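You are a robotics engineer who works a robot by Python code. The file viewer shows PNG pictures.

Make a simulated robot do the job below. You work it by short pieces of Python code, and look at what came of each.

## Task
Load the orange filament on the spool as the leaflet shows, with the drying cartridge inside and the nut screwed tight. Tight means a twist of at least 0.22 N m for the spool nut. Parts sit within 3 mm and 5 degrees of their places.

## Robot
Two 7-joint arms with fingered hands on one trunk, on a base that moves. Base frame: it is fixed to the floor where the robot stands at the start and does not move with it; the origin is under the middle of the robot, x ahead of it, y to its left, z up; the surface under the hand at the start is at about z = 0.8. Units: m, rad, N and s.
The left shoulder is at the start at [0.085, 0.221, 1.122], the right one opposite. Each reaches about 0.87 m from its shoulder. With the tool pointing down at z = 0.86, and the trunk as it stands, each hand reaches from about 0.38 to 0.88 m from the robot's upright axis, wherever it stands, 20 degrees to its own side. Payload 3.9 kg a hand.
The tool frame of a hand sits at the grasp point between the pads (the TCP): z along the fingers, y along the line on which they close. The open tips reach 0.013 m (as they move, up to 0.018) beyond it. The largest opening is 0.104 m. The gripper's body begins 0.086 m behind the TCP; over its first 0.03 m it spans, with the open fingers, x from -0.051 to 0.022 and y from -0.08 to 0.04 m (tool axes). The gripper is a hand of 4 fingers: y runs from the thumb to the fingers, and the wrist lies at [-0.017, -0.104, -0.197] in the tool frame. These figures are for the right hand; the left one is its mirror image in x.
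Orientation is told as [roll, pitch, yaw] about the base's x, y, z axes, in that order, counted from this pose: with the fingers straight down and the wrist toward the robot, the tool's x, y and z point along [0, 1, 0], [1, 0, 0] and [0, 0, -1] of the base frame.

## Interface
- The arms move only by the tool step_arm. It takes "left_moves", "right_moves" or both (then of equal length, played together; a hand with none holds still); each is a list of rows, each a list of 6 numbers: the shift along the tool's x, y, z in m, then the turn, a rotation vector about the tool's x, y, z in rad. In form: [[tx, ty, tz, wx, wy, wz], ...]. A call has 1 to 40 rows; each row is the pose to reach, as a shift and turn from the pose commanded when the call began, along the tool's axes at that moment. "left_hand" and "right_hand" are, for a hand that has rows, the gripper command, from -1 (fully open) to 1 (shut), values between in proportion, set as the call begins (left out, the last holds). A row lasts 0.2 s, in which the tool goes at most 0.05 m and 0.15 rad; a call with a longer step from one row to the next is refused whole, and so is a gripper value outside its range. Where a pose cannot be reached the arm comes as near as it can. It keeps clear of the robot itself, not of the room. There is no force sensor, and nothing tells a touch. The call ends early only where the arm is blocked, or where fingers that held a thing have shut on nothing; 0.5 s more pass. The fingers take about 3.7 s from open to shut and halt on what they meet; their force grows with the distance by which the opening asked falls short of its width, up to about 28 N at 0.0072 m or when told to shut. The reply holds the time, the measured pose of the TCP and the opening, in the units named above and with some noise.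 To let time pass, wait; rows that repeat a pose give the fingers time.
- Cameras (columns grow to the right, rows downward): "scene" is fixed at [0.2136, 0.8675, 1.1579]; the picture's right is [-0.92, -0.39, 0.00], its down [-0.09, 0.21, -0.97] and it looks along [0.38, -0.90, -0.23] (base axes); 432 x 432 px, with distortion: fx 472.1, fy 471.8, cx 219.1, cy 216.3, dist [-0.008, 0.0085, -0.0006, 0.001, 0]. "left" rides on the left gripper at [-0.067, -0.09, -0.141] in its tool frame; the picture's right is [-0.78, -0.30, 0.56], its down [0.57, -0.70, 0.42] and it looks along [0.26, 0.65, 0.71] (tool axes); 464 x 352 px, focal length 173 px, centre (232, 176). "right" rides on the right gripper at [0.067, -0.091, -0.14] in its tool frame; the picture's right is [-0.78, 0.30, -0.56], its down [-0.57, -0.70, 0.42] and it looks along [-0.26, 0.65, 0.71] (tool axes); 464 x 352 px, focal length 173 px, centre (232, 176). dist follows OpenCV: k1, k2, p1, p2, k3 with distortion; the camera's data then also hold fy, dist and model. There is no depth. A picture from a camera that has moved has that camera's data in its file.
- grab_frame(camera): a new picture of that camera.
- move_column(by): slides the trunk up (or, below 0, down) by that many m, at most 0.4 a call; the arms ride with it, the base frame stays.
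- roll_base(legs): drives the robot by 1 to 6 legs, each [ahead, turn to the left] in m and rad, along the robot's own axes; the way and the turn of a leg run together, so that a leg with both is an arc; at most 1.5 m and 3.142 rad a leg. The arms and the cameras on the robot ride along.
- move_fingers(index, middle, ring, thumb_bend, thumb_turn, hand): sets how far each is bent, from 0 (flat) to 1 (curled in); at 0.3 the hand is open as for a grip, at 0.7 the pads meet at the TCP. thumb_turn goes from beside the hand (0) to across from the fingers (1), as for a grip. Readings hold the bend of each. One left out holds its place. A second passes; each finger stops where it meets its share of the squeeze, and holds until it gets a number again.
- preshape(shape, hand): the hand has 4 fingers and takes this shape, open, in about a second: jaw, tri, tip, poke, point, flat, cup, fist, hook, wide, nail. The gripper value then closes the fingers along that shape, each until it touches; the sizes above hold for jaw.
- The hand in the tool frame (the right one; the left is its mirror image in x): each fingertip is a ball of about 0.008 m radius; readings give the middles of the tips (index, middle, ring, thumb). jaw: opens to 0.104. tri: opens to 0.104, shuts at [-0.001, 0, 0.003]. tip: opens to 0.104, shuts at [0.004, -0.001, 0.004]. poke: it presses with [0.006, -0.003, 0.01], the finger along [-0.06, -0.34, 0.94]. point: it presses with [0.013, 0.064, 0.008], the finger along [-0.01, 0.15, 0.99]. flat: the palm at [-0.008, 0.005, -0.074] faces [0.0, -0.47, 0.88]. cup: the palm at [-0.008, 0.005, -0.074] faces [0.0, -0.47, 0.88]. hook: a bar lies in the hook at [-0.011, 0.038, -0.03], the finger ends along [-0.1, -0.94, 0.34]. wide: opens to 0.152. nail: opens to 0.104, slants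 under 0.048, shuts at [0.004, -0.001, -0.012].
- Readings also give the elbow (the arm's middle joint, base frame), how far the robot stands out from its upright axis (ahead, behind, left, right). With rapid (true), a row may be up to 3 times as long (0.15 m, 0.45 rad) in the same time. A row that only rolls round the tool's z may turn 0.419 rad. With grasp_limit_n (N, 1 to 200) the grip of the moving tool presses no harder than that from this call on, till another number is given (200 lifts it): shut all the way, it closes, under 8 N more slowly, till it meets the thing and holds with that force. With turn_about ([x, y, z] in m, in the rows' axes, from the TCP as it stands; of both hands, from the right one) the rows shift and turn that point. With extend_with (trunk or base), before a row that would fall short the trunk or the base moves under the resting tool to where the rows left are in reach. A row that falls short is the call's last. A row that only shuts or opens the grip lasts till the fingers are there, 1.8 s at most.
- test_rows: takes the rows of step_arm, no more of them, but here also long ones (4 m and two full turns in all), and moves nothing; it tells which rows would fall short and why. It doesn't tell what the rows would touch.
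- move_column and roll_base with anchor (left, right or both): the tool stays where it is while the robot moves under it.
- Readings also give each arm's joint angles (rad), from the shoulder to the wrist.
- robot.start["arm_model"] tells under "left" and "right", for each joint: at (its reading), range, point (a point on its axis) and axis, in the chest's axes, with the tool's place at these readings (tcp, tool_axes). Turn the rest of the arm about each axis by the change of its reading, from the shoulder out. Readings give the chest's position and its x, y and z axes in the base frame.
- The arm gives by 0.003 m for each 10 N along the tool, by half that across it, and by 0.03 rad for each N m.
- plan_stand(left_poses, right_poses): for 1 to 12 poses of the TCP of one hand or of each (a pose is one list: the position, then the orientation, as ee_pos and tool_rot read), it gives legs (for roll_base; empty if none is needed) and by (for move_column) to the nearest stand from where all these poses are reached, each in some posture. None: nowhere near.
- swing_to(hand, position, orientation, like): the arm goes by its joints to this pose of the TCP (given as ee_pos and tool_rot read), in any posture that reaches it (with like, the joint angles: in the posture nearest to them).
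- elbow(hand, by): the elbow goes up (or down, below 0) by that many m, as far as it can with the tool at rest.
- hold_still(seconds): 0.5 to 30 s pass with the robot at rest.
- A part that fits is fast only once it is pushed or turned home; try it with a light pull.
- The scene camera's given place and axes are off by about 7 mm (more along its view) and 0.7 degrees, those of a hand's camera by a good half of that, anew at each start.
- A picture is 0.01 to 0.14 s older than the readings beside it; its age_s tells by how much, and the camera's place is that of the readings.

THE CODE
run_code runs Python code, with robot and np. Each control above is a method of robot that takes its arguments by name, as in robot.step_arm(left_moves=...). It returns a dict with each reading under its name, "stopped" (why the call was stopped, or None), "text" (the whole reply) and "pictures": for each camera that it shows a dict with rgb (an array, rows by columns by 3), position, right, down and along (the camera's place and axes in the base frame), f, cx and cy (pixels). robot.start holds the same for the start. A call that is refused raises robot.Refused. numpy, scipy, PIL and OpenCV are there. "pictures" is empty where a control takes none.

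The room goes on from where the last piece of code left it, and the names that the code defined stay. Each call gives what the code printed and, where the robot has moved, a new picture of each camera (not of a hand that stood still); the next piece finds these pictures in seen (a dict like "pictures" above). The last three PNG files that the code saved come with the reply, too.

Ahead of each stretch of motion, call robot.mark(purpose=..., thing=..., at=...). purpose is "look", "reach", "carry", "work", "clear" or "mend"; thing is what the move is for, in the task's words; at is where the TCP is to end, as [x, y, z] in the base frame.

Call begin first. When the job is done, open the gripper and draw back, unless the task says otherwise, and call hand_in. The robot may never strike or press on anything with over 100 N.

Request:
begin()

```text
The code runs in /workdir/runs/start0.
t: 0.0
left_ee_pos: [0.5733, 0.1958, 1.0646]
left_tool_rot: [0.001, 0.002, -0.002]
left_gripper_width: 0.1039
left_shape: jaw
left_bend: [0.3, 0.3, 0.3, 0.3, 0.98]
left_fingertips: [[-0.0115, 0.0594, 0.0032], [0.0108, 0.06, 0.0036], [0.0349, 0.0593, -0.0002], [0.0002, -0.0599, 0.0016]]
left_joint angles: [0.845, 0.871, -0.325, 2.1, 0.871, -1.859, 0.845]
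left_elbow: [0.2913, 0.4064, 1.0277]
right_ee_pos: [0.5741, -0.2455, 1.0844]
right_tool_rot: [0.0, 0.0, -0.003]
right_gripper_width: 0.1038
right_shape: jaw
right_bend: [0.3, 0.3, 0.3, 0.3, 0.98]
right_fingertips: [[0.0115, 0.059, 0.0023], [-0.0114, 0.0597, 0.004], [-0.0347, 0.0588, 0.0003], [-0.0006, -0.0602, 0.0005]]
right_joint angles: [0.97, 1.356, -0.515, 2.1, 1.244, -1.524, 0.902]
right_elbow: [0.2314, -0.4735, 1.1318]
trunk travel left (down, up): [-0.568, 0.372]
robot x, y, heading: [-0.0003, 0.0002, -0.002]
stands out: [0.652, 0.235, 0.483, 0.547]
chest position: [0.0011, 0.0006, 1.1157]
chest axes: [[1.0, 0.0, -0.0002], [0.0, 1.0, 0.0], [0.0002, 0.0, 1.0]]
at 0 s; pictures: scene, right, left
```

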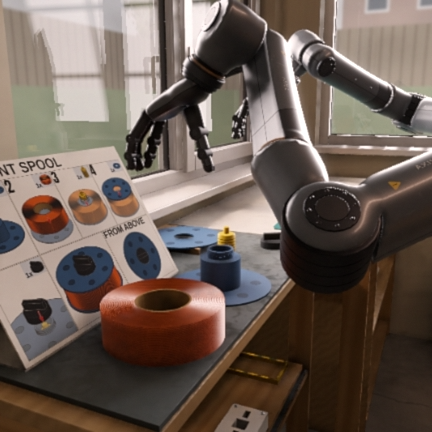

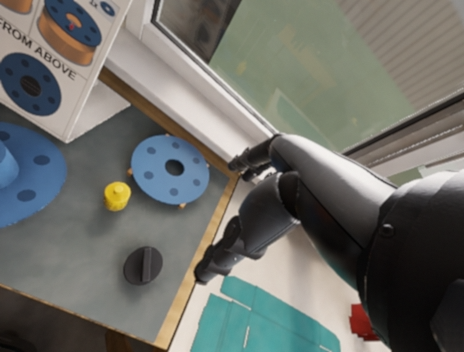

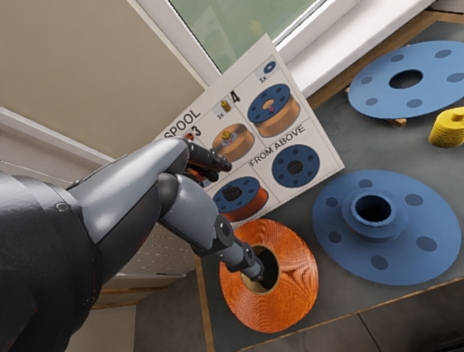

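```python
from PIL import Image
import cv2, json
S=robot.start
print(S.keys())
for k,p in S['pictures'].items():
    print(k,{a:(b if a!='rgb' else b.shape) for a,b in p.items()})
print(S['arm_model'])
def up(p,name,s=3,box=None):
    a=p['rgb'] if isinstance(p,dict) else p
    im=Image.fromarray(a)
    if box: im=im.crop(box)
    im=im.resize((int(im.width*s),int(im.height*s)),Image.LANCZOS); im.save(name)
up(S['pictures']['scene'],'a.png',5,(0,130,200,380))
up(S['pictures']['left'],'b.png',3)
up(S['pictures']['right'],'c.png',3)
```

```text
dict_keys(['stopped', 'text', 't', 'left_ee_pos', 'left_tool_rot', 'left_gripper_width', 'left_shape', 'left_bend', 'left_fingertips', 'left_joint angles', 'left_elbow', 'right_ee_pos', 'right_tool_rot', 'right_gripper_width', 'right_shape', 'right_bend', 'right_fingertips', 'right_joint angles', 'right_elbow', 'trunk travel left (down, up)', 'robot x, y, heading', 'stands out', 'chest position', 'chest axes', 'pictures', 'arm_model'])
scene {'position': array([0.2136, 0.8675, 1.1579]), 'right': array([-0.9198, -0.3923,  0.    ]), 'down': array([-0.0893,  0.2095, -0.9737]), 'along': array([ 0.382 , -0.8957, -0.2277]), 'f': 472.1, 'cx': 219.1, 'cy': 216.3, 'fy': 471.8, 'dist': array([-0.008 ,  0.0085, -0.0006,  0.001 ,  0.    ]), 'model': 'radial', 'age_s': 0.083, 'rgb': (432, 432, 3)}
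right {'position': array([ 0.4829, -0.1792,  1.225 ]), 'right': array([ 0.2947, -0.7765,  0.5569]), 'down': array([-0.702 , -0.5713, -0.4251]), 'along': array([ 0.6483, -0.2657, -0.7136]), 'f': 173.0, 'cx': 232.0, 'cy': 176.0, 'age_s': 0.025, 'rgb': (352, 464, 3)}
left {'position': array([0.4843, 0.1284, 1.2066]), 'right': array([-0.2961, -0.7764, -0.5565]), 'down': array([-0.7021,  0.5718, -0.4244]), 'along': array([ 0.6477,  0.265 , -0.7143]), 'f': 173.0, 'cx': 232.0, 'cy': 176.0, 'age_s': 0.03, 'rgb': (352, 464, 3)}
{'left': {'at': [0.84439, 0.87144, -0.32481, 2.09963, 0.87005, -1.85878, 0.84439], 'range': [[-1.15192, 2.96706], [-0.40143, 2.56563], [-2.56563, 2.56563], [0.03491, 2.51327], [-2.86234, 2.86234], [-2.00713, 2.00713], [-3.00197, 3.00197]], 'point': [[0.0698, 0.1536, 0.0001], [0.0851, 0.221, 0.0067], [0.1397, 0.2802, -0.0258], [0.2896, 0.4053, -0.0869], [0.354, 0.3382, -0.0226], [0.469, 0.2129, 0.1464], [0.5021, 0.2129, 0.1025]], 'axis': [[0.0001, -0.9553, -0.2955], [0.6641, -0.2209, 0.7143], [-0.6289, -0.6817, 0.3739], [0.1713, -0.5905, -0.7887], [-0.3376, 0.7168, -0.6101], [-0.5971, -0.6641, -0.45], [-0.6019, 0.0001, 0.7986]], 'slides': [False, False, False, False, False, False, False], 'tcp': [0.5734, 0.1961, -0.0501], 'tool_axes': [[0.0001, 1.0, 0.0], [1.0, -0.0001, 0.0001], [0.0001, 0.0, -1.0]]}, 'right': {'at': [0.97058, 1.35542, -0.5154, 2.10015, 1.24459, -1.52315, 0.90199], 'range': [[-1.15192, 2.96706], [-0.40143, 2.56563], [-2.56563, 2.56563], [0.03491, 2.51327], [-2.86234, 2.86234], [-2.00713, 2.00713], [-3.00197, 3.00197]], 'point': [[0.0698, -0.1535, 0.0001], [0.0867, -0.2204, 0.0086], [0.122, -0.2996, 0.0079], [0.2295, -0.4734, 0.0175], [0.3099, -0.4059, 0.0596], [0.4699, -0.2627, 0.1663], [0.503, -0.2627, 0.1223]], 'axis': [[-0.0001, -0.9553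, 0.2955], [-0.5646, -0.2439, -0.7885], [0.4068, -0.9135, -0.0087], [-0.3466, -0.1631, 0.9237], [0.5241, 0.783, 0.3349], [0.6258, -0.6208, 0.4721], [0.6019, -0.0005, -0.7986]], 'slides': [False, False, False, False, False, False, False], 'tcp': [0.5744, -0.2459, -0.0303], 'tool_axes': [[0.0012, 1.0, 0.0002], [1.0, -0.0012, 0.0001], [0.0001, 0.0002, -1.0]]}}
at 0 s; pictures: a.png, b.png, c.png
```

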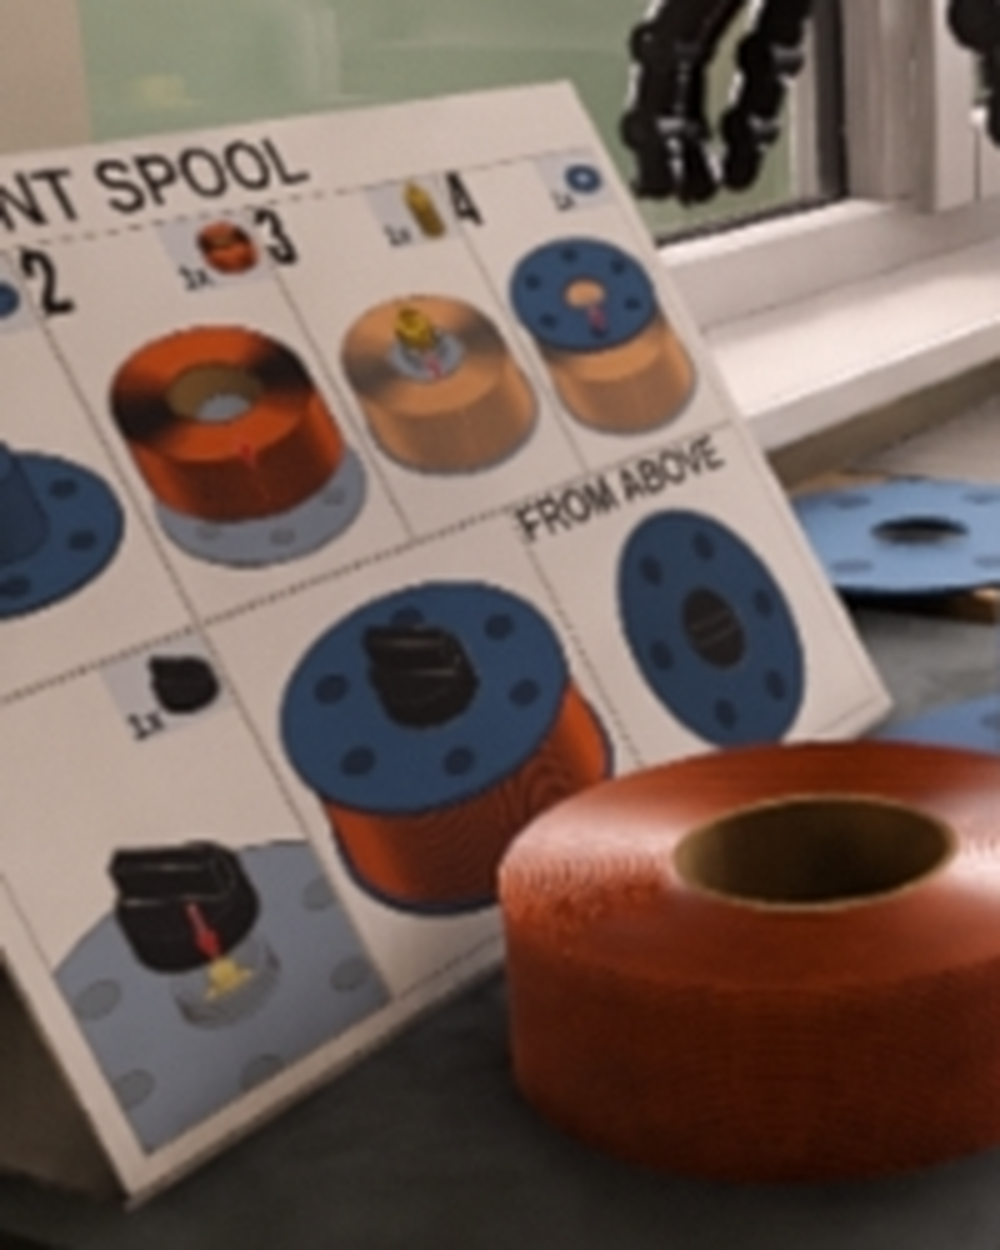

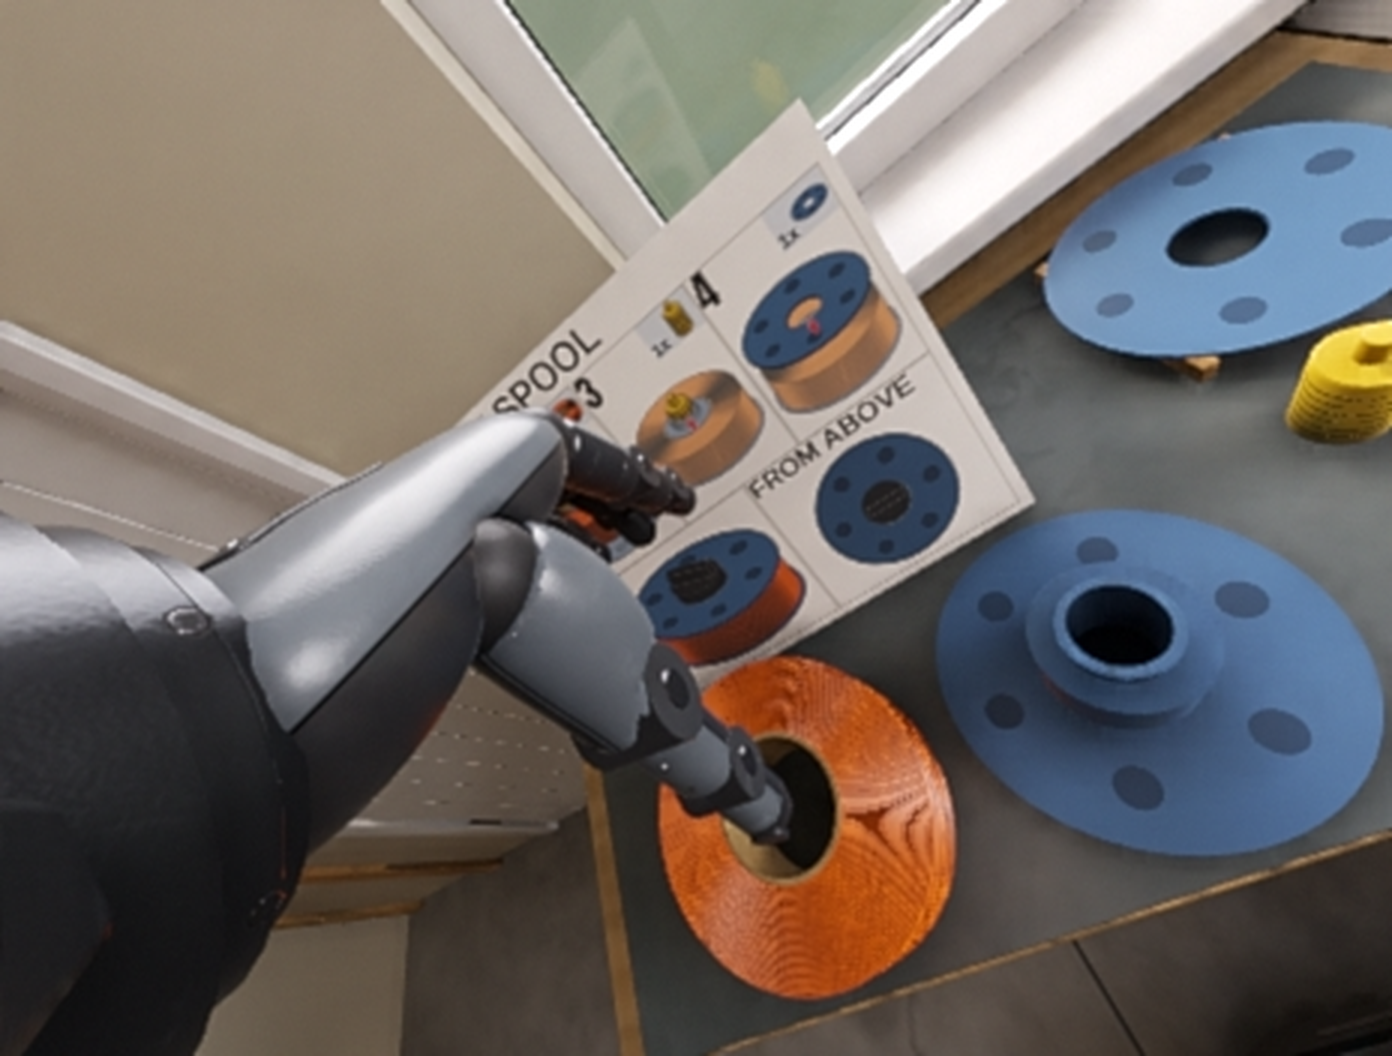

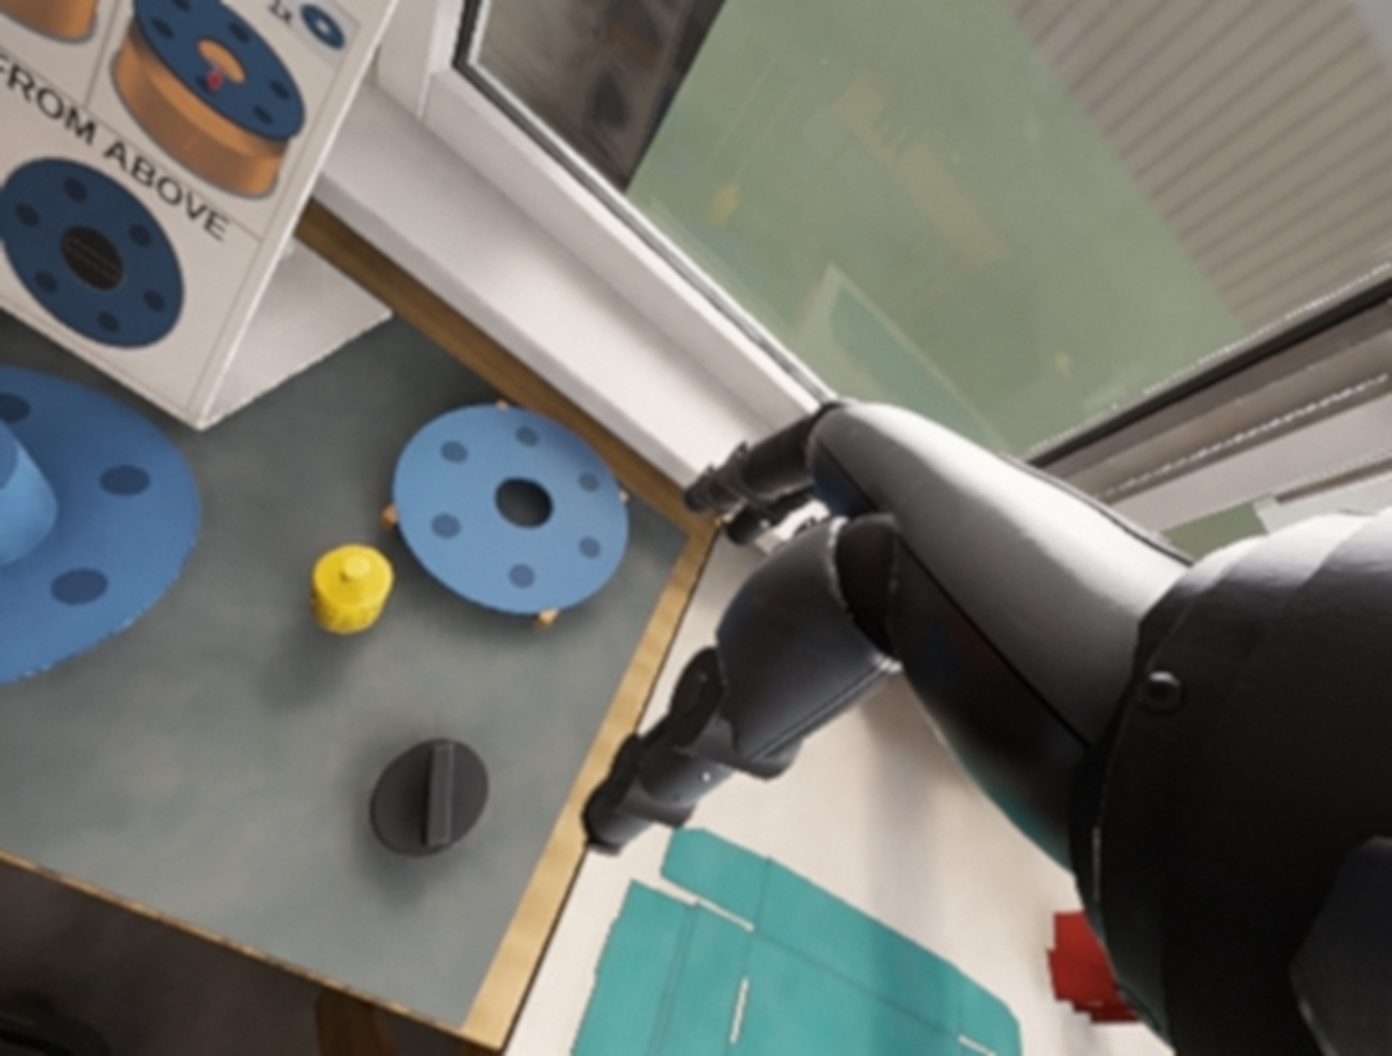

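```python
def avg(cam,n=6):
    ps=[]
    for i in range(n):
        r=robot.grab_frame(camera=cam); ps.append(r['pictures'][cam])
    p=dict(ps[0]); p['rgb']=np.mean([q['rgb'].astype(float) for q in ps],0).round().astype(np.uint8)
    for k in ['position','right','down','along']: p[k]=np.mean([q[k] for q in ps],0)
    return p
r=robot.grab_frame(camera='scene'); print(r.keys(), r['text'])
P0={c:avg(c) for c in ['scene','left','right']}
for c in P0: print(c,[P0[c][k] for k in ['position','right','down','along']])
up(P0['scene'],'a.png',6,(90,200,300,380))
up(P0['left'],'b.png',6,(200,150,464,352))
up(P0['right'],'c.png',6,(70,110,250,310))
```

```text
dict_keys(['stopped', 'text', 'taken', 'pictures']) taken
scene [array([0.2136, 0.8675, 1.1579]), array([-0.9198, -0.3923,  0.    ]), array([-0.0893,  0.2095, -0.9737]), array([ 0.382 , -0.8957, -0.2277])]
left [array([0.4843, 0.1284, 1.2066]), array([-0.2961, -0.7764, -0.5565]), array([-0.7021,  0.5718, -0.4244]), array([ 0.6477,  0.265 , -0.7143])]
right [array([ 0.4829, -0.1792,  1.225 ]), array([ 0.2947, -0.7765,  0.5569]), array([-0.702 , -0.5713, -0.4251]), array([ 0.6483, -0.2657, -0.7136])]
at 0 s; pictures: a.png, b.png, c.png
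```

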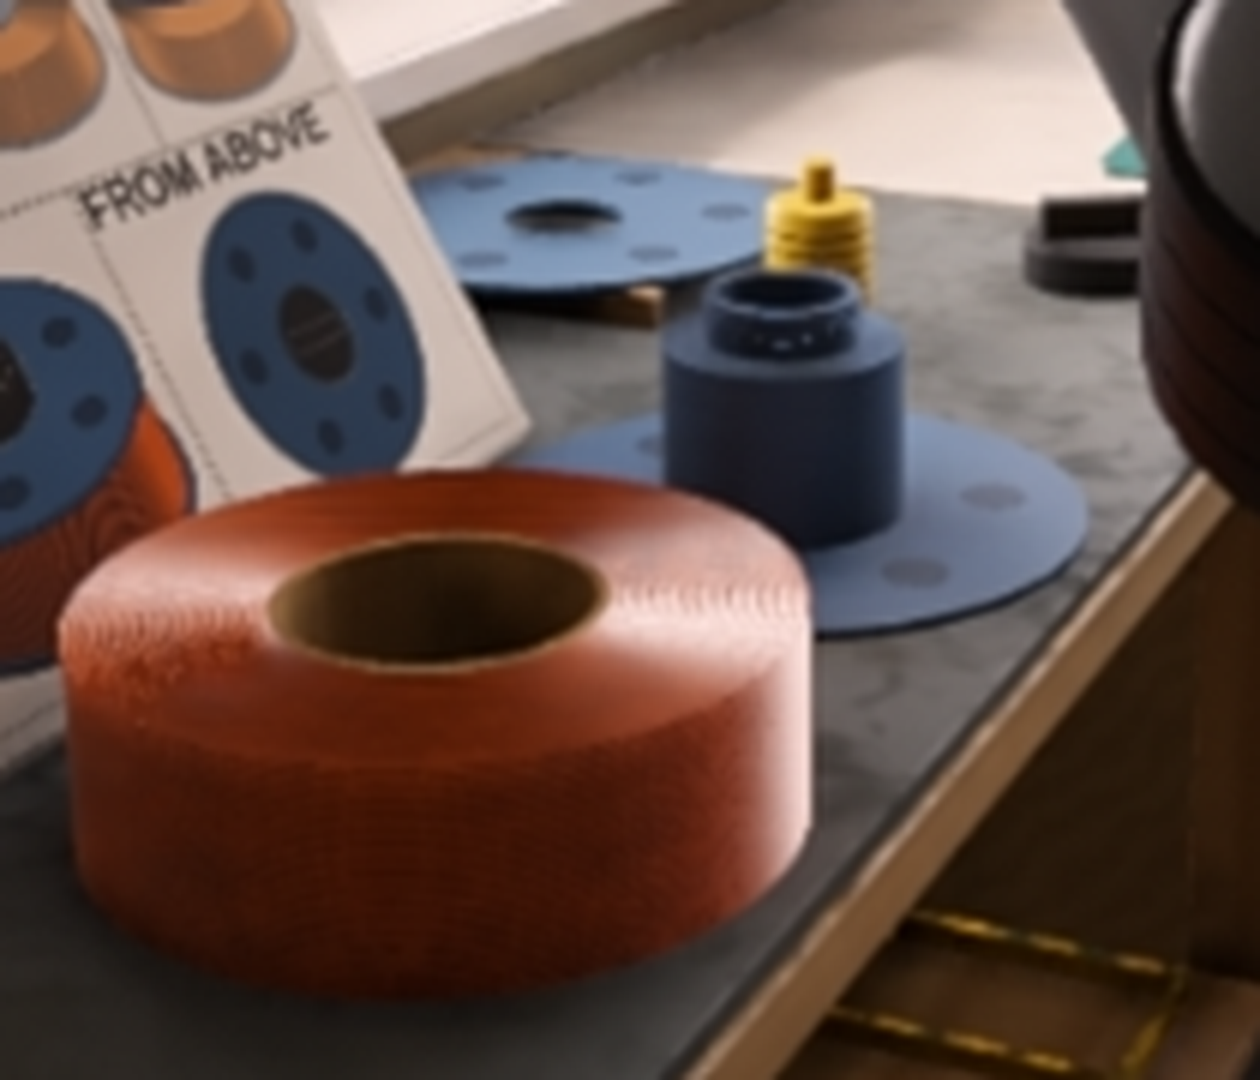

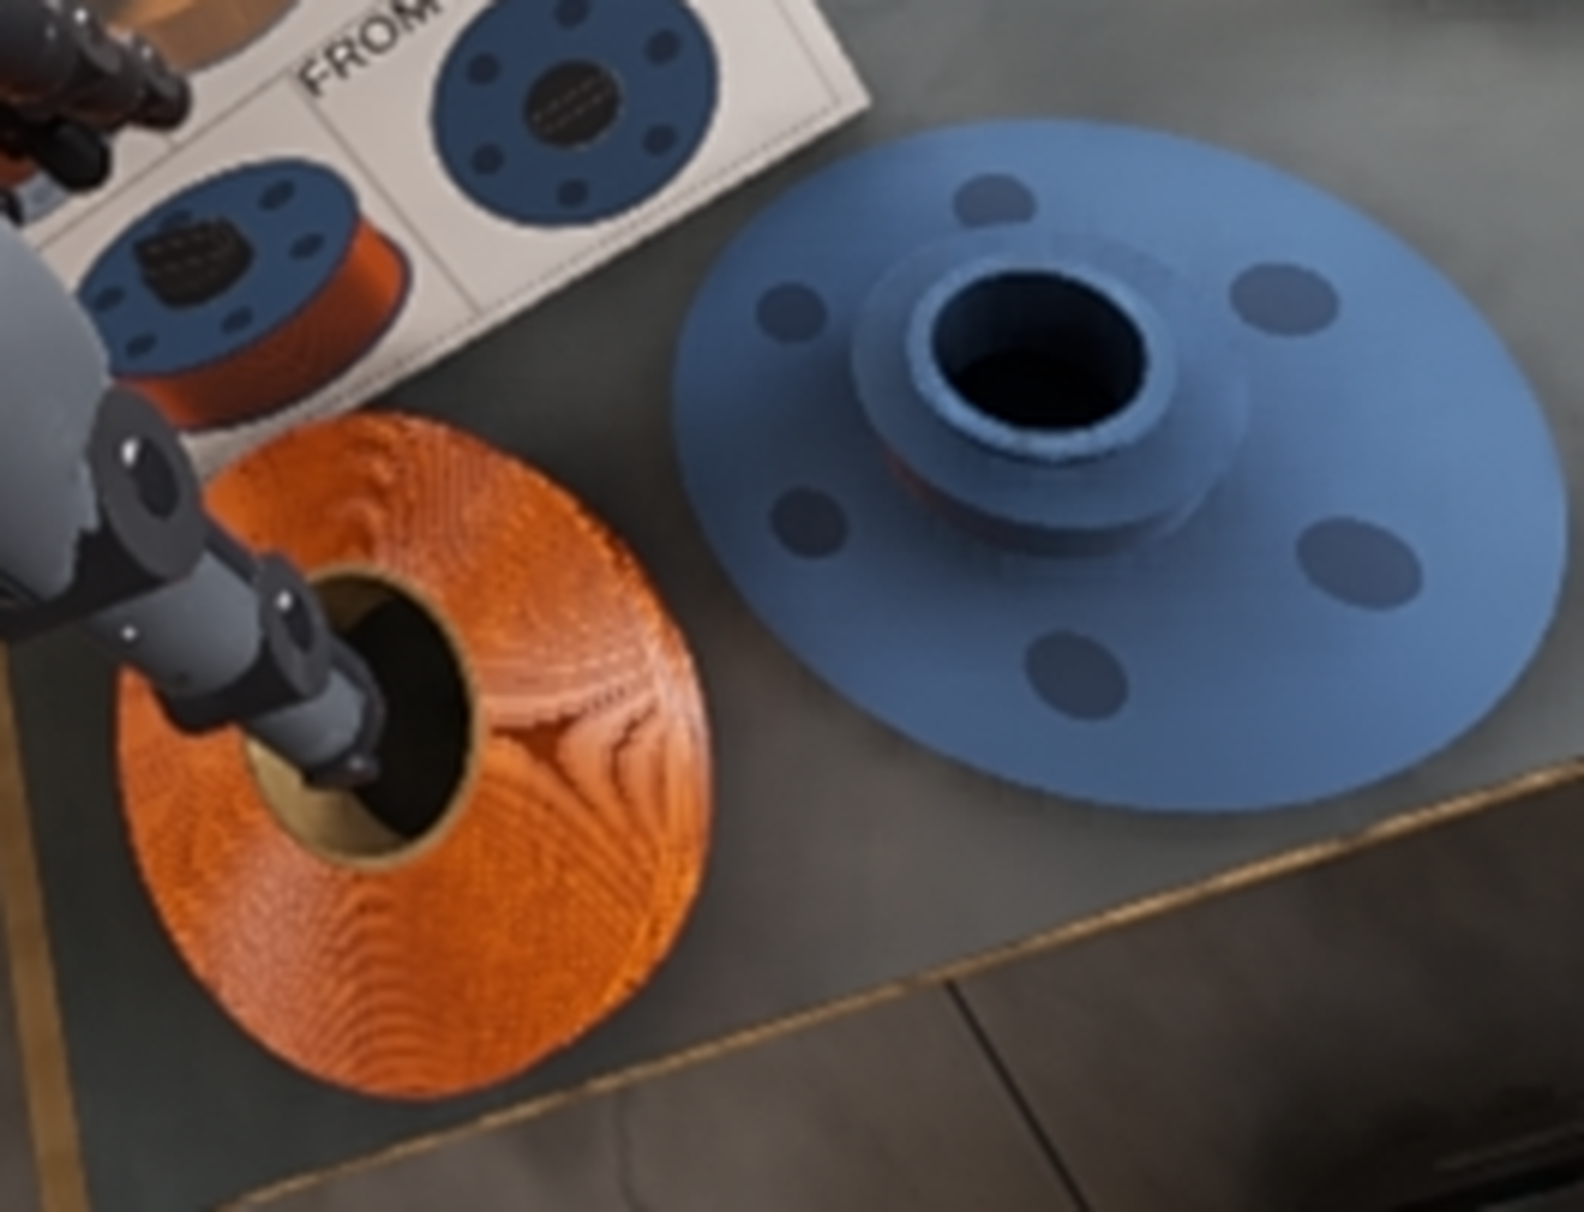

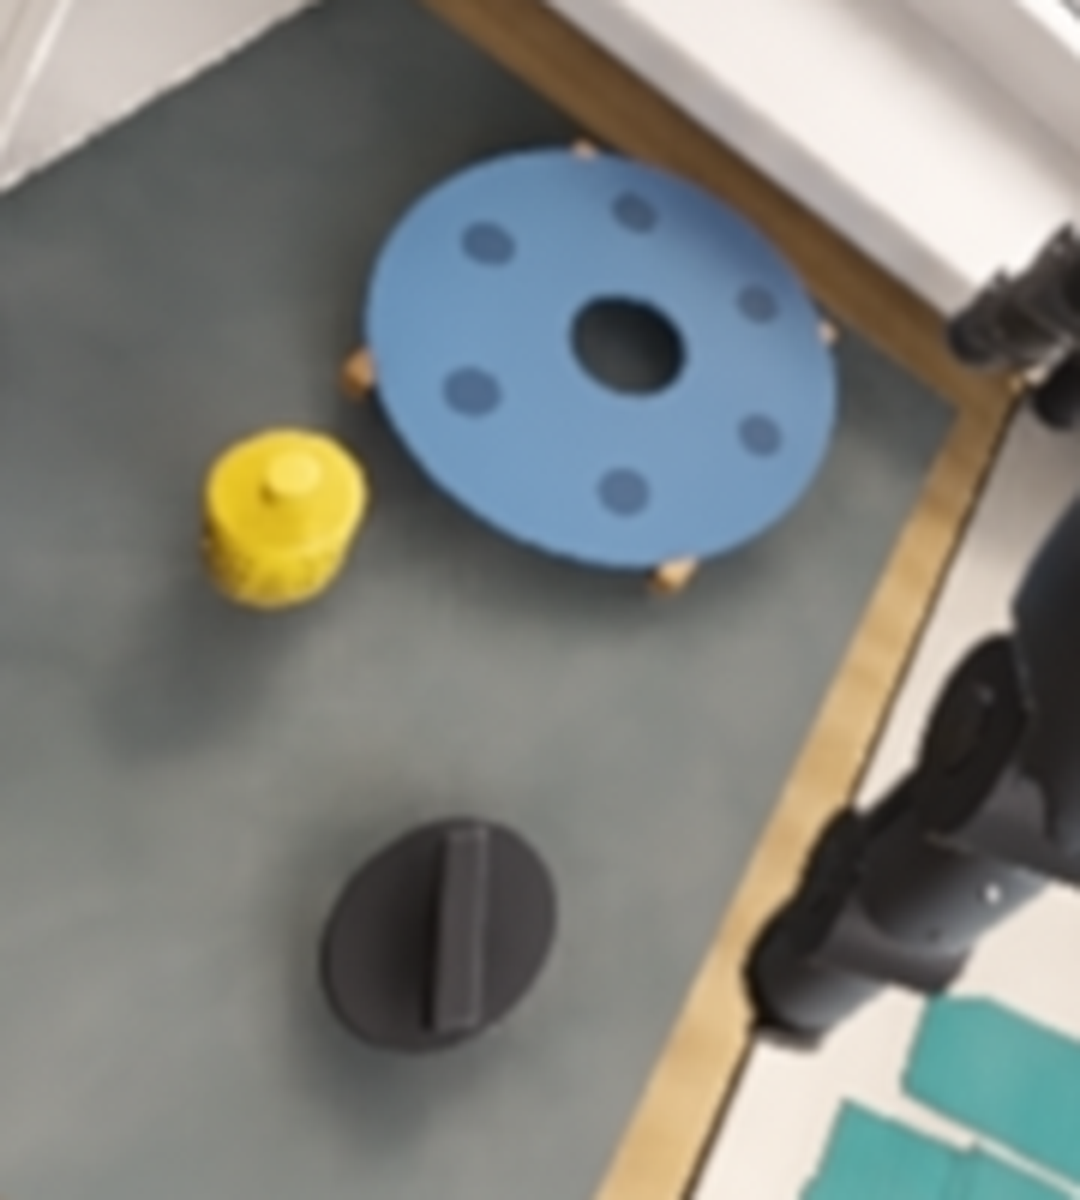

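```python
from scipy.spatial.transform import Rotation as Rot
from scipy.optimize import least_squares
np.set_printoptions(precision=4,suppress=True,linewidth=160)
def camR(p):
    M=np.array([p['right'],p['down'],p['along']]).T
    u,_,vt=np.linalg.svd(M); return u@vt
def proj(p,X):
    X=np.atleast_2d(X); q=(X-p['position'])@camR(p); x=q[:,0]/q[:,2]; y=q[:,1]/q[:,2]
    if 'dist' in p:
        k1,k2,p1,p2,k3=p['dist']; r2=x*x+y*y; d=1+k1*r2+k2*r2*r2
        x,y=x*d+2*p1*x*y+p2*(r2+2*x*x), y*d+p1*(r2+2*y*y)+2*p2*x*y
    return np.c_[p['f']*x+p['cx'],p.get('fy',p['f'])*y+p['cy']]
def ray(p,uv):
    x=(uv[0]-p['cx'])/p['f']; y=(uv[1]-p['cy'])/p.get('fy',p['f'])
    if 'dist' in p:
        K=np.array([[p['f'],0,p['cx']],[0,p['fy'],p['cy']],[0,0,1]])
        x,y=cv2.undistortPoints(np.array([[uv]],float),K,np.array(p['dist']))[0,0]
    d=camR(p)@np.array([x,y,1]); return d/np.linalg.norm(d)
def onz(p,uv,z):
    d=ray(p,uv); return p['position']+d*(z-p['position'][2])/d[2]
def tri(obs):
    A=np.zeros((3,3));b=np.zeros(3)
    for p,uv in obs:
        d=ray(p,uv);M=np.eye(3)-np.outer(d,d);A+=M;b+=M@p['position']
    X=np.linalg.solve(A,b)
    return X,[np.round(proj(p,X)[0]-uv,1) for p,uv in obs]
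sc,L,R=P0['scene'],P0['left'],P0['right']
fs=lambda x,y:np.array([90+x/6,200+y/6]); fl=lambda x,y:np.array([200+x/6,150+y/6]); fr=lambda x,y:np.array([70+x/6,110+y/6]); f3=lambda x,y:np.array([x/3,y/3])
print('leaflet corner',tri([(sc,fs(533,425)),(L,fl(872,102)),(R,f3(200,431))]))
print('flange hole',tri([(sc,fs(564,217)),(L,f3(1218,237)),(R,fr(628,345))]))
print('cart top',tri([(sc,fs(820,161)),(L,f3(1380,336)),(R,fr(294,471))]))
print('hub top',tri([(sc,fs(783,288)),(L,fl(1040,353))]))
print('coil top',tri([(sc,fs(438,602)),(L,fl(362,718))]))
print('stick',tri([(sc,fs(650,294)),(L,f3(1208,364)),(R,fr(356,368))]))
print('leaflet top corner',tri([(sc,np.array([570/5,130+80/5])),(L,f3(801,98))]))
print('leaf bottom left',onz(sc,np.array([130/5,130+1200/5]),0.8))
for n,uv in [('nut',fr(440,935))]:
    print(n,onz(R,uv,0.8),onz(R,uv,0.82))
print(onz(sc,fs(1100,275),0.8))
```

```text
leaflet corner (array([0.6628, 0.0273, 0.8157]), [array([0.9, 0.6]), array([1. , 0.9]), array([ 1.4, -2. ])])
flange hole (array([ 0.7505, -0.1705,  0.8324]), [array([1.3, 0.2]), array([-0.5,  1.5]), array([ 1.2, -1.4])])
cart top (array([ 0.6121, -0.1158,  0.883 ]), [array([0.7, 0.7]), array([2.4, 0.1]), array([ 0.8, -2.2])])
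hub top (array([0.5536, 0.0626, 0.8906]), [array([0.2, 0. ]), array([-0.3, -0.1])])
coil top (array([0.558 , 0.2766, 0.8655]), [array([1. , 0.3]), array([-0.7, -0.7])])
stick (array([ 0.6762, -0.0982,  0.828 ]), [array([1. , 0.1]), array([-0.2,  1.1]), array([ 1.2, -1.3])])
leaflet top corner (array([0.8149, 0.0255, 1.0738]), [array([0.4, 0.6]), array([-0.7, -0.7])])
leaf bottom left [0.6924 0.4308 0.8   ]
nut [ 0.5291 -0.2365  0.8   ] [ 0.527  -0.2338  0.82  ]
[ 0.5493 -0.2825  0.8   ]
at 0 s; pictures: none, as the robot has not moved
```

```python
def circ(pts):
    pts=np.array(pts)[:,:2];A=np.c_[2*pts,np.ones(len(pts))];s=np.linalg.lstsq(A,(pts**2).sum(1),rcond=None)[0];r=np.sqrt(s[2]+s[0]**2+s[1]**2)
    return s[:2],r,np.linalg.norm(pts-s[:2],axis=1)-r
print('coil outer',circ([onz(L,fl(*q),0.868) for q in [(380,410),(560,495),(690,670),(660,970),(420,1100),(200,970),(116,730)]]))
print('coil inner',circ([onz(L,fl(*q),0.868) for q in [(350,577),(440,625),(473,720),(440,825),(370,858),(290,825)]]))
print('base',circ([onz(L,fl(*q),0.815) for q in [(1030,120),(1400,258),(1568,520),(1200,812),(850,690),(672,400)]]))
print('neck out',circ([onz(L,fl(*q),0.89) for q in [(906,345),(1030,253),(1177,365),(1050,462)]]))
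print('neck in',circ([onz(L,fl(*q),0.89) for q in [(932,345),(1030,270),(1147,358),(1050,432)]]))
print('shoulder',circ([onz(L,fl(*q),0.872) for q in [(852,360),(1060,528),(1248,400),(930,480)]]))
print('flange',circ([onz(R,fr(*q),0.83) for q in [(365,320),(550,147),(750,225),(838,400),(640,568),(450,490)]]))
print('flange hole',circ([onz(R,fr(*q),0.83) for q in [(570,335),(620,296),(687,352),(640,395)]]))
print('cart',circ([onz(R,fr(*q),0.868) for q in [(207,495),(285,428),(367,492),(345,448)]]))
print('knob',circ([onz(R,fr(*q),0.883) for q in [(266,472),(294,450),(322,470),(294,493)]]))
print('nut',circ([onz(R,fr(*q),0.83) for q in [(326,960),(470,817),(557,910),(410,1050),(370,865)]]))
print('wing',[onz(R,fr(*q),0.85) for q in [(448,828),(490,828),(480,1030),(438,1030)]])
print('table',[onz(R,f3(*q),0.812) for q in [(500,1047),(728,515),(0,855)]],[onz(L,f3(*q),0.812) for q in [(1392,828),(700,1056),(590,780),(620,1056)]])
print('sticks',[onz(R,fr(*q),0.826) for q in [(356,368),(585,150),(828,333),(675,575)]])
```

```text
coil outer (array([0.5579, 0.273 ]), np.float64(0.09532727498134415), array([-0.0008, -0.0035,  0.0036,  0.0016, -0.0026, -0.0016,  0.003 ]))
coil inner (array([0.5593, 0.2768]), np.float64(0.039460992697563944), array([-0.0001,  0.    ,  0.    ,  0.0001, -0.0004,  0.0002]))
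base (array([0.5557, 0.0616]), np.float64(0.09798851731539888), array([ 0.001 , -0.0022,  0.0012,  0.001 , -0.0014,  0.0004]))
neck out (array([0.554 , 0.0635]), np.float64(0.02592513479809205), array([-0.0002,  0.0002, -0.0003,  0.0002]))
neck in (array([0.5549, 0.0625]), np.float64(0.0203891817160682), array([ 0., -0.,  0., -0.]))
shoulder (array([0.5551, 0.0623]), np.float64(0.039266601598431136), array([ 0.0002,  0.0003, -0.0001, -0.0004]))
flange (array([ 0.7477, -0.1706]), np.float64(0.10047581340179526), array([-0.0003,  0.0014, -0.0016,  0.0006,  0.0007, -0.0008]))
flange hole (array([ 0.7472, -0.171 ]), np.float64(0.02477298197944967), array([ 0.0006, -0.0006,  0.0006, -0.0006]))
cart (array([ 0.6078, -0.1175]), np.float64(0.020573677266154174), array([-0.0001,  0.0002,  0.0001, -0.0002]))
knob (array([ 0.6079, -0.1175]), np.float64(0.006934147576600183), array([ 0.0001, -0.0001,  0.0001, -0.0001]))
nut (array([ 0.5283, -0.234 ]), np.float64(0.03246301116482951), array([ 0.0006,  0.0004, -0.    , -0.0002, -0.0007]))
wing [array([ 0.5493, -0.2149,  0.85  ]), array([ 0.5545, -0.2258,  0.85  ]), array([ 0.5071, -0.2539,  0.85  ]), array([ 0.5031, -0.2433,  0.85  ])]
table [array([ 0.4324, -0.3457,  0.812 ]), array([ 0.9055, -0.3641,  0.812 ]), array([ 0.4377, -0.0799,  0.812 ])] [array([0.4484, 0.0253, 0.812 ]), array([0.4607, 0.4168, 0.812 ]), array([0.6639, 0.4714, 0.812 ]), array([0.4757, 0.4844, 0.812 ])]
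sticks [array([ 0.6731, -0.0978,  0.826 ]), array([ 0.8257, -0.1018,  0.826 ]), array([ 0.8219, -0.2435,  0.826 ]), array([ 0.6697, -0.2391,  0.826 ])]
at 0 s; pictures: none, as the robot has not moved
```

```python
from scipy.ndimage import map_coordinates, gaussian_filter
from PIL import ImageDraw
for c in P0: P0[c]['cam']=c
CAL={c:np.zeros(6) for c in P0}
def cor(p,cal=None):
    c=(cal or CAL)[p['cam']]; q=dict(p); M=camR(p)
    q['position']=p['position']+M@c[:3]; M2=M@Rot.from_rotvec(c[3:]).as_matrix()
    q['right'],q['down'],q['along']=M2.T; return q
def cpts(c,r,n=120,nrm=None):
    a=np.linspace(0,2*np.pi,n,endpoint=False); P=np.c_[r*np.cos(a),r*np.sin(a),0*a]
    if nrm is not None: P=Rot.from_rotvec([nrm[0],nrm[1],0]).apply(P)
    return P+np.array(c)
def edges(p,c,r,n=90,w=2.5,keep=None,thr=6,nrm=None):
    q=cor(p); P=cpts(c,r,n,nrm); uv=proj(q,P); t=np.roll(uv,-1,0)-np.roll(uv,1,0); t/=np.linalg.norm(t,axis=1)[:,None]; nn=np.c_[-t[:,1],t[:,0]]
    im=gaussian_filter(p['rgb'].astype(float),(0.5,0.5,0)); s=np.arange(-w,w+.01,0.1); out=[]
    for i in range(n):
        if keep is not None and not keep(uv[i],P[i]): continue
        if not(3<uv[i,0]<im.shape[1]-3 and 3<uv[i,1]<im.shape[0]-3): continue
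        def f(s): 
            xy=uv[i]+s[:,None]*nn[i]-0.5
            return np.array([map_coordinates(im[...,k],[xy[:,1],xy[:,0]],order=1) for k in range(3)]).T
        g=np.linalg.norm(f(s+.7)-f(s-.7),axis=1); j=g.argmax()
        if g[j]>thr and 1<j<len(s)-2:
            m=(abs(s-s[j])<1.05); ww=np.clip(g[m]-0.6*g[j],0,None)
            out.append(uv[i]+(s[m]*ww).sum()/ww.sum()*nn[i])
    return np.array(out).reshape(-1,2)
def cres(q,c,r,E,nrm=None):
    uv=proj(q,cpts(c,r,240,nrm)); t=np.roll(uv,-1,0)-np.roll(uv,1,0); t/=np.linalg.norm(t,axis=1)[:,None]
    j=((E[:,None]-uv[None])**2).sum(2).argmin(1); d=E-uv[j]
    return d[:,0]*t[j,1]-d[:,1]*t[j,0]
def draw(p,name,s,box,circles=(),pts=(),X=()):
    if box is None: box=(0,0,p['rgb'].shape[1],p['rgb'].shape[0])
    im=Image.fromarray(p['rgb']).crop(box); im=im.resize((int(im.width*s),int(im.height*s)),Image.BICUBIC); d=ImageDraw.Draw(im); q=cor(p); o=np.array(box[:2])
    for cc in circles:
        for u in (proj(q,cpts(cc[0],cc[1],90,cc[2] if len(cc)>2 else None))-o)*s: d.ellipse([u[0]-1,u[1]-1,u[0]+1,u[1]+1],fill=(0,255,0))
    for E in pts:
        for u in (np.array(E)-o)*s: d.ellipse([u[0]-1.5,u[1]-1.5,u[0]+1.5,u[1]+1.5],fill=(255,0,255))
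    for x in X:
        u=(proj(q,x)[0]-o)*s; d.ellipse([u[0]-3,u[1]-3,u[0]+3,u[1]+3],fill=(0,255,255))
    im.save(name)
PT=[[(sc,fs(533,425)),(L,fl(872,102)),(R,f3(200,431))],
[(sc,fs(564,217)),(L,f3(1218,237)),(R,fr(628,345))],
[(sc,fs(820,161)),(R,fr(294,471))],
[(sc,fs(783,288)),(L,fl(1040,353))],
[(sc,np.array([570/5,130+80/5])),(L,f3(801,98))],
[(sc,fs(915,572)),(L,fl(1076,675))],
[(sc,fs(993,496)),(L,fl(1359,563))],
[(L,fl(1285,299)),(R,f3(79,585))],
[(L,fl(994,203)),(R,f3(125,480))],
[(L,f3(1243,310)),(R,fr(471,391)),(sc,fs(653,253))],
[(L,f3(1114,305)),(R,fr(488,243)),(sc,fs(482,259))],
[(L,f3(1099,240)),(R,fr(634,213))],
[(L,f3(1191,174)),(R,fr(757,303)),(sc,fs(481,182))],
[(L,f3(1329,160)),(R,fr(760,435)),(sc,fs(636,177))],
[(L,f3(1368,233)),(R,fr(623,491)),(sc,fs(726,212))]]
for o in PT: print(tri(o))
```

```text
(array([0.6628, 0.0273, 0.8157]), [array([0.9, 0.6]), array([1. , 0.9]), array([ 1.4, -2. ])])
(array([ 0.7505, -0.1705,  0.8324]), [array([1.3, 0.2]), array([-0.5,  1.5]), array([ 1.2, -1.4])])
(array([ 0.611 , -0.1164,  0.8834]), [array([1.2, 0.5]), array([ 0.7, -1.7])])
(array([0.5536, 0.0626, 0.8906]), [array([0.2, 0. ]), array([-0.3, -0.1])])
(array([0.8149, 0.0255, 1.0738]), [array([0.4, 0.6]), array([-0.7, -0.7])])
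(array([0.4959, 0.0973, 0.8156]), [array([-0.5, -0. ]), array([0.6, 0.5])])
(array([0.4938, 0.0288, 0.8165]), [array([-0.4,  0. ]), array([0.7, 0.4])])
(array([ 0.5498, -0.0078,  0.8158]), [array([1.9, 1.6]), array([ 1.9, -1.6])])
(array([0.6102, 0.025 , 0.8167]), [array([1.5, 1.5]), array([ 1.7, -1.6])])
(array([ 0.6918, -0.134 ,  0.8329]), [array([0.3, 1.2]), array([ 1.2, -1.7]), array([1.1, 0.3])])
(array([ 0.7531, -0.1009,  0.8323]), [array([0.1, 1.2]), array([ 1.1, -1.3]), array([0.9, 0.3])])
(array([ 0.8085, -0.137 ,  0.8356]), [array([1. , 1.1]), array([ 0.7, -1.1])])
(array([ 0.8112, -0.2064,  0.8329]), [array([-0.4,  1.6]), array([ 1. , -1.2]), array([1. , 0.2])])
(array([ 0.7496, -0.2394,  0.8335]), [array([-0.6,  1.7]), array([ 1.1, -1.5]), array([1.2, 0.2])])
(array([ 0.6899, -0.2029,  0.8331]), [array([-0. ,  1.2]), array([ 1. , -1.5]), array([1. , 0.2])])
at 0 s; pictures: none, as the robot has not moved
```

```python
cams=['scene','left','right']
SIG={'scene':np.r_[.005,.005,.009,[np.radians(.55)]*3],'left':np.r_[.003,.003,.004,[np.radians(.35)]*3],'right':np.r_[.003,.003,.004,[np.radians(.35)]*3]}
M=dict(bx=.555,by=.062,zb=.816,rb=.1,zs=.874,rs=.038,zn=.8906,rn=.025,rni=.02,cx=.559,cy=.2768,zc=.868,rc=.092,rci=.04,zt=.812,
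 fx=.749,fy=-.1705,zf=.832,rf=.1,rfi=.026,kx=.609,ky=-.117,zk=.883,rk=.007,zkb=.868,rkb=.019,nx=.528,ny=-.234,znut=.83,rnut=.031)
CIRC={'base':lambda m:([m['bx'],m['by'],m['zb']],m['rb']),'sh':lambda m:([m['bx'],m['by'],m['zs']],m['rs']),'shb':lambda m:([m['bx'],m['by'],m['zb']],m['rs']),
'neck':lambda m:([m['bx'],m['by'],m['zn']],m['rn']),'necki':lambda m:([m['bx'],m['by'],m['zn']],m['rni']),
'coil':lambda m:([m['cx'],m['cy'],m['zc']],m['rc']),'coili':lambda m:([m['cx'],m['cy'],m['zc']],m['rci']),'coilb':lambda m:([m['cx'],m['cy'],m['zt']],m['rc']),'coilib':lambda m:([m['cx'],m['cy'],m['zt']],m['rci']),
'fl':lambda m:([m['fx'],m['fy'],m['zf']],m['rf']),'fli':lambda m:([m['fx'],m['fy'],m['zf']],m['rfi']),
'knob':lambda m:([m['kx'],m['ky'],m['zk']],m['rk']),'cart':lambda m:([m['kx'],m['ky'],m['zkb']],m['rkb']),'cartb':lambda m:([m['kx'],m['ky'],m['zt']],m['rkb']),
'nut':lambda m:([m['nx'],m['ny'],m['znut']],m['rnut']),'nutb':lambda m:([m['nx'],m['ny'],m['zt']],m['rnut'])}
OBS=[]; KP=[]; PRI=[]
def solve(verbose=True):
    global CAL,XP
    keys=list(M); X0=np.array([tri([(cor(p),uv) for p,uv in o])[0] for o in PT]); m0=np.array([M[k] for k in keys])
    x0=np.r_[np.concatenate([CAL[c] for c in cams]),m0,X0.ravel()]
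    def un(x): return {c:x[6*i:6*i+6] for i,c in enumerate(cams)},dict(zip(keys,x[18:18+len(keys)])),x[18+len(keys):].reshape(-1,3)
    def res(x):
        cal,m,X=un(x); r=[cal[c]/SIG[c] for c in cams]; r.append((x[18:18+len(keys)]-m0)/.03); C={}
        def cc(p):
            if id(p) not in C: C[id(p)]=cor(p,cal)
            return C[id(p)]
        for o,XX in zip(PT,X):
            for p,uv in o: r.append((proj(cc(p),XX)[0]-uv)/.4)
        for p,XX,uv,sg in KP: r.append((proj(cc(p),XX)[0]-uv)/sg)
        for p,n,E in OBS:
            c=CIRC[n](m); e=cres(cc(p),c[0],c[1],E,c[2] if len(c)>2 else None); e=np.sign(e)*np.sqrt(2*.16*(np.sqrt(1+e*e/.16)-1))
            r.append(e/.4*min(1,np.sqrt(8/len(E))))
        for f in PRI: r.append(np.atleast_1d(f(m)))
        return np.concatenate(r)
    s=least_squares(res,x0,x_scale=.001,max_nfev=15); CAL,m,XP=un(s.x); M.update(m)
    sd=np.sqrt(np.diag(np.linalg.inv(s.jac.T@s.jac)))
    if verbose:
        print('cost',s.cost); [print(c,CAL[c],CAL[c]/SIG[c]) for c in cams]
        print(' '.join(f'{k}={M[k]:.4f}({1000*sd[18+i]:.1f})' for i,k in enumerate(keys)))
solve()
print(XP)
# hand-picked scene edge points
OBS=[(sc,'coilb',np.array([fs(*q) for q in [(120,922),(250,978),(420,998),(600,978),(750,905)]])),
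(sc,'coil',np.array([fs(*q) for q in [(58,632),(150,532),(300,482),(450,468),(600,477),(750,525),(810,597)]])),
(sc,'coili',np.array([fs(*q) for q in [(273,610),(440,540),(603,596),(440,664)]])),
(sc,'sh',np.array([fs(*q) for q in [(663,345),(785,378),(906,345)]])),
(sc,'shb',np.array([fs(*q) for q in [(810,549),(870,536),(903,505)]])),
(sc,'neck',np.array([fs(*q) for q in [(703,290),(783,266),(863,290)]])),
(sc,'necki',np.array([fs(*q) for q in [(718,289),(783,272),(848,289),(783,306)]])),
(sc,'cart',np.array([fs(*q) for q in [(765,203),(873,203),(820,217)]])),
(sc,'knob',np.array([fs(*q) for q in [(803,162),(836,162),(820,157)]])),
(sc,'nutb',np.array([fs(*q) for q in [(1023,275),(1100,296)]])),
(sc,'nut',np.array([fs(*q) for q in [(1023,241),(1100,261)]]))]
def auto(p,n,**k):
    c=CIRC[n](M); E=edges(p,c[0],c[1],nrm=c[2] if len(c)>2 else None,**k); OBS.append((p,n,E)); return E
auto(L,'base');auto(L,'necki',w=1.5);auto(L,'fl');auto(L,'fli');auto(R,'fl');auto(R,'fli');auto(R,'base')
auto(sc,'base',keep=lambda u,P:u[0]>243 or (u[0]>228 and u[1]>295));auto(sc,'fl',keep=lambda u,P:168<u[0]<215 and u[1]<235)
auto(L,'coili',w=1.5,keep=lambda u,P:u[0]>266 and u[1]<287)
OBS+=[(L,'sh',np.array([fl(*q) for q in [(852,360),(1060,528),(1248,400),(930,480)]])),
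(L,'neck',np.array([fl(*q) for q in [(906,345),(1030,253),(1177,365),(1050,462)]])),
(L,'coil',np.array([fl(*q) for q in [(300,1066),(200,970),(130,830),(116,730),(260,446)]])),
(L,'coilb',np.array([fl(*q) for q in [(690,665),(714,790),(680,930)]])),
(R,'cart',np.array([fr(*q) for q in [(207,495),(285,430),(365,492),(345,449)]])),
(R,'cartb',np.array([fr(*q) for q in [(270,606),(225,590),(310,593)]])),
(L,'cartb',np.array([f3(*q) for q in [(1286,418),(1330,443),(1380,436)]])),
(R,'knob',np.array([fr(*q) for q in [(268,472),(294,451),(320,470),(294,492)]])),
(R,'nut',np.array([fr(*q) for q in [(470,817),(557,910),(370,865),(525,990)]])),
(R,'nutb',np.array([fr(*q) for q in [(320,965),(345,1028)]]))]
solve()
allc=[CIRC[n](M) for n in CIRC]
draw(sc,'a.png',6,(90,200,300,380),allc,[E for p,n,E in OBS if p is sc])
draw(L,'b.png',4,(200,20,464,352),allc,[E for p,n,E in OBS if p is L])
draw(R,'c.png',5,(0,110,250,310),allc,[E for p,n,E in OBS if p is R])
```

```text
cost 5.264404228089963
scene [-0.      0.0043  0.0044  0.0008  0.0027  0.0052] [-0.0095  0.8576  0.4868  0.0794  0.2765  0.5421]
left [ 0.0005  0.0009 -0.0011 -0.0079 -0.0011  0.0016] [ 0.157   0.3129 -0.2761 -1.2993 -0.1782  0.2563]
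right [ 0.0013 -0.0016 -0.0011  0.0007  0.001   0.005 ] [ 0.4258 -0.5444 -0.2647  0.1152  0.1657  0.8184]
bx=0.5550(30.0) by=0.0620(30.0) zb=0.8160(30.0) rb=0.1000(30.0) zs=0.8740(30.0) rs=0.0380(30.0) zn=0.8906(30.0) rn=0.0250(30.0) rni=0.0200(30.0) cx=0.5590(30.0) cy=0.2768(30.0) zc=0.8680(30.0) rc=0.0920(30.0) rci=0.0400(30.0) zt=0.8120(30.0) fx=0.7490(30.0) fy=-0.1705(30.0) zf=0.8320(30.0) rf=0.1000(30.0) rfi=0.0260(30.0) kx=0.6090(30.0) ky=-0.1170(30.0) zk=0.8830(30.0) rk=0.0070(30.0) zkb=0.8680(30.0) rkb=0.0190(30.0) nx=0.5280(30.0) ny=-0.2340(30.0) znut=0.8300(30.0) rnut=0.0310(30.0)
[[ 0.6621  0.0288  0.8145]
 [ 0.7497 -0.1703  0.8306]
 [ 0.6113 -0.116   0.8813]
 [ 0.5508  0.0634  0.8877]
 [ 0.8084  0.0282  1.0721]
 [ 0.493   0.099   0.8134]
 [ 0.4911  0.03    0.8138]
 [ 0.5495 -0.0057  0.8158]
 [ 0.6102  0.0271  0.8162]
 [ 0.6912 -0.1333  0.8309]
 [ 0.7523 -0.1002  0.8308]
 [ 0.8115 -0.1366  0.8316]
 [ 0.8104 -0.206   0.8312]
 [ 0.7491 -0.2396  0.8313]
 [ 0.6894 -0.2027  0.8306]]
cost 50.162537761883605
scene [-0.0016  0.0008 -0.0012 -0.0047  0.0045  0.0019] [-0.3239  0.1514 -0.1305 -0.4857  0.465   0.1957]
left [ 0.0019  0.0005 -0.003  -0.0129 -0.007   0.0061] [ 0.623   0.1521 -0.7549 -2.1049 -1.1423  1.0035]
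right [-0.     -0.002   0.0005 -0.003  -0.0027  0.005 ] [-0.0105 -0.6672  0.1152 -0.4888 -0.4501  0.8159]
bx=0.5507(2.5) by=0.0644(2.3) zb=0.8121(3.7) rb=0.0996(0.8) zs=0.8693(3.4) rs=0.0395(0.4) zn=0.8857(3.3) rn=0.0260(0.3) rni=0.0207(0.3) cx=0.5548(2.5) cy=0.2820(2.9) zc=0.8648(3.3) rc=0.0950(0.8) rci=0.0404(0.5) zt=0.8089(3.7) fx=0.7497(3.6) fy=-0.1688(3.0) zf=0.8269(3.9) rf=0.0999(0.9) rfi=0.0250(0.3) kx=0.6104(2.8) ky=-0.1148(2.6) zk=0.8790(3.4) rk=0.0066(0.3) zkb=0.8625(3.5) rkb=0.0206(0.3) nx=0.5292(2.8) ny=-0.2316(3.2) znut=0.8251(3.9) rnut=0.0331(0.5)
at 0 s; pictures: a.png, b.png, c.png
```

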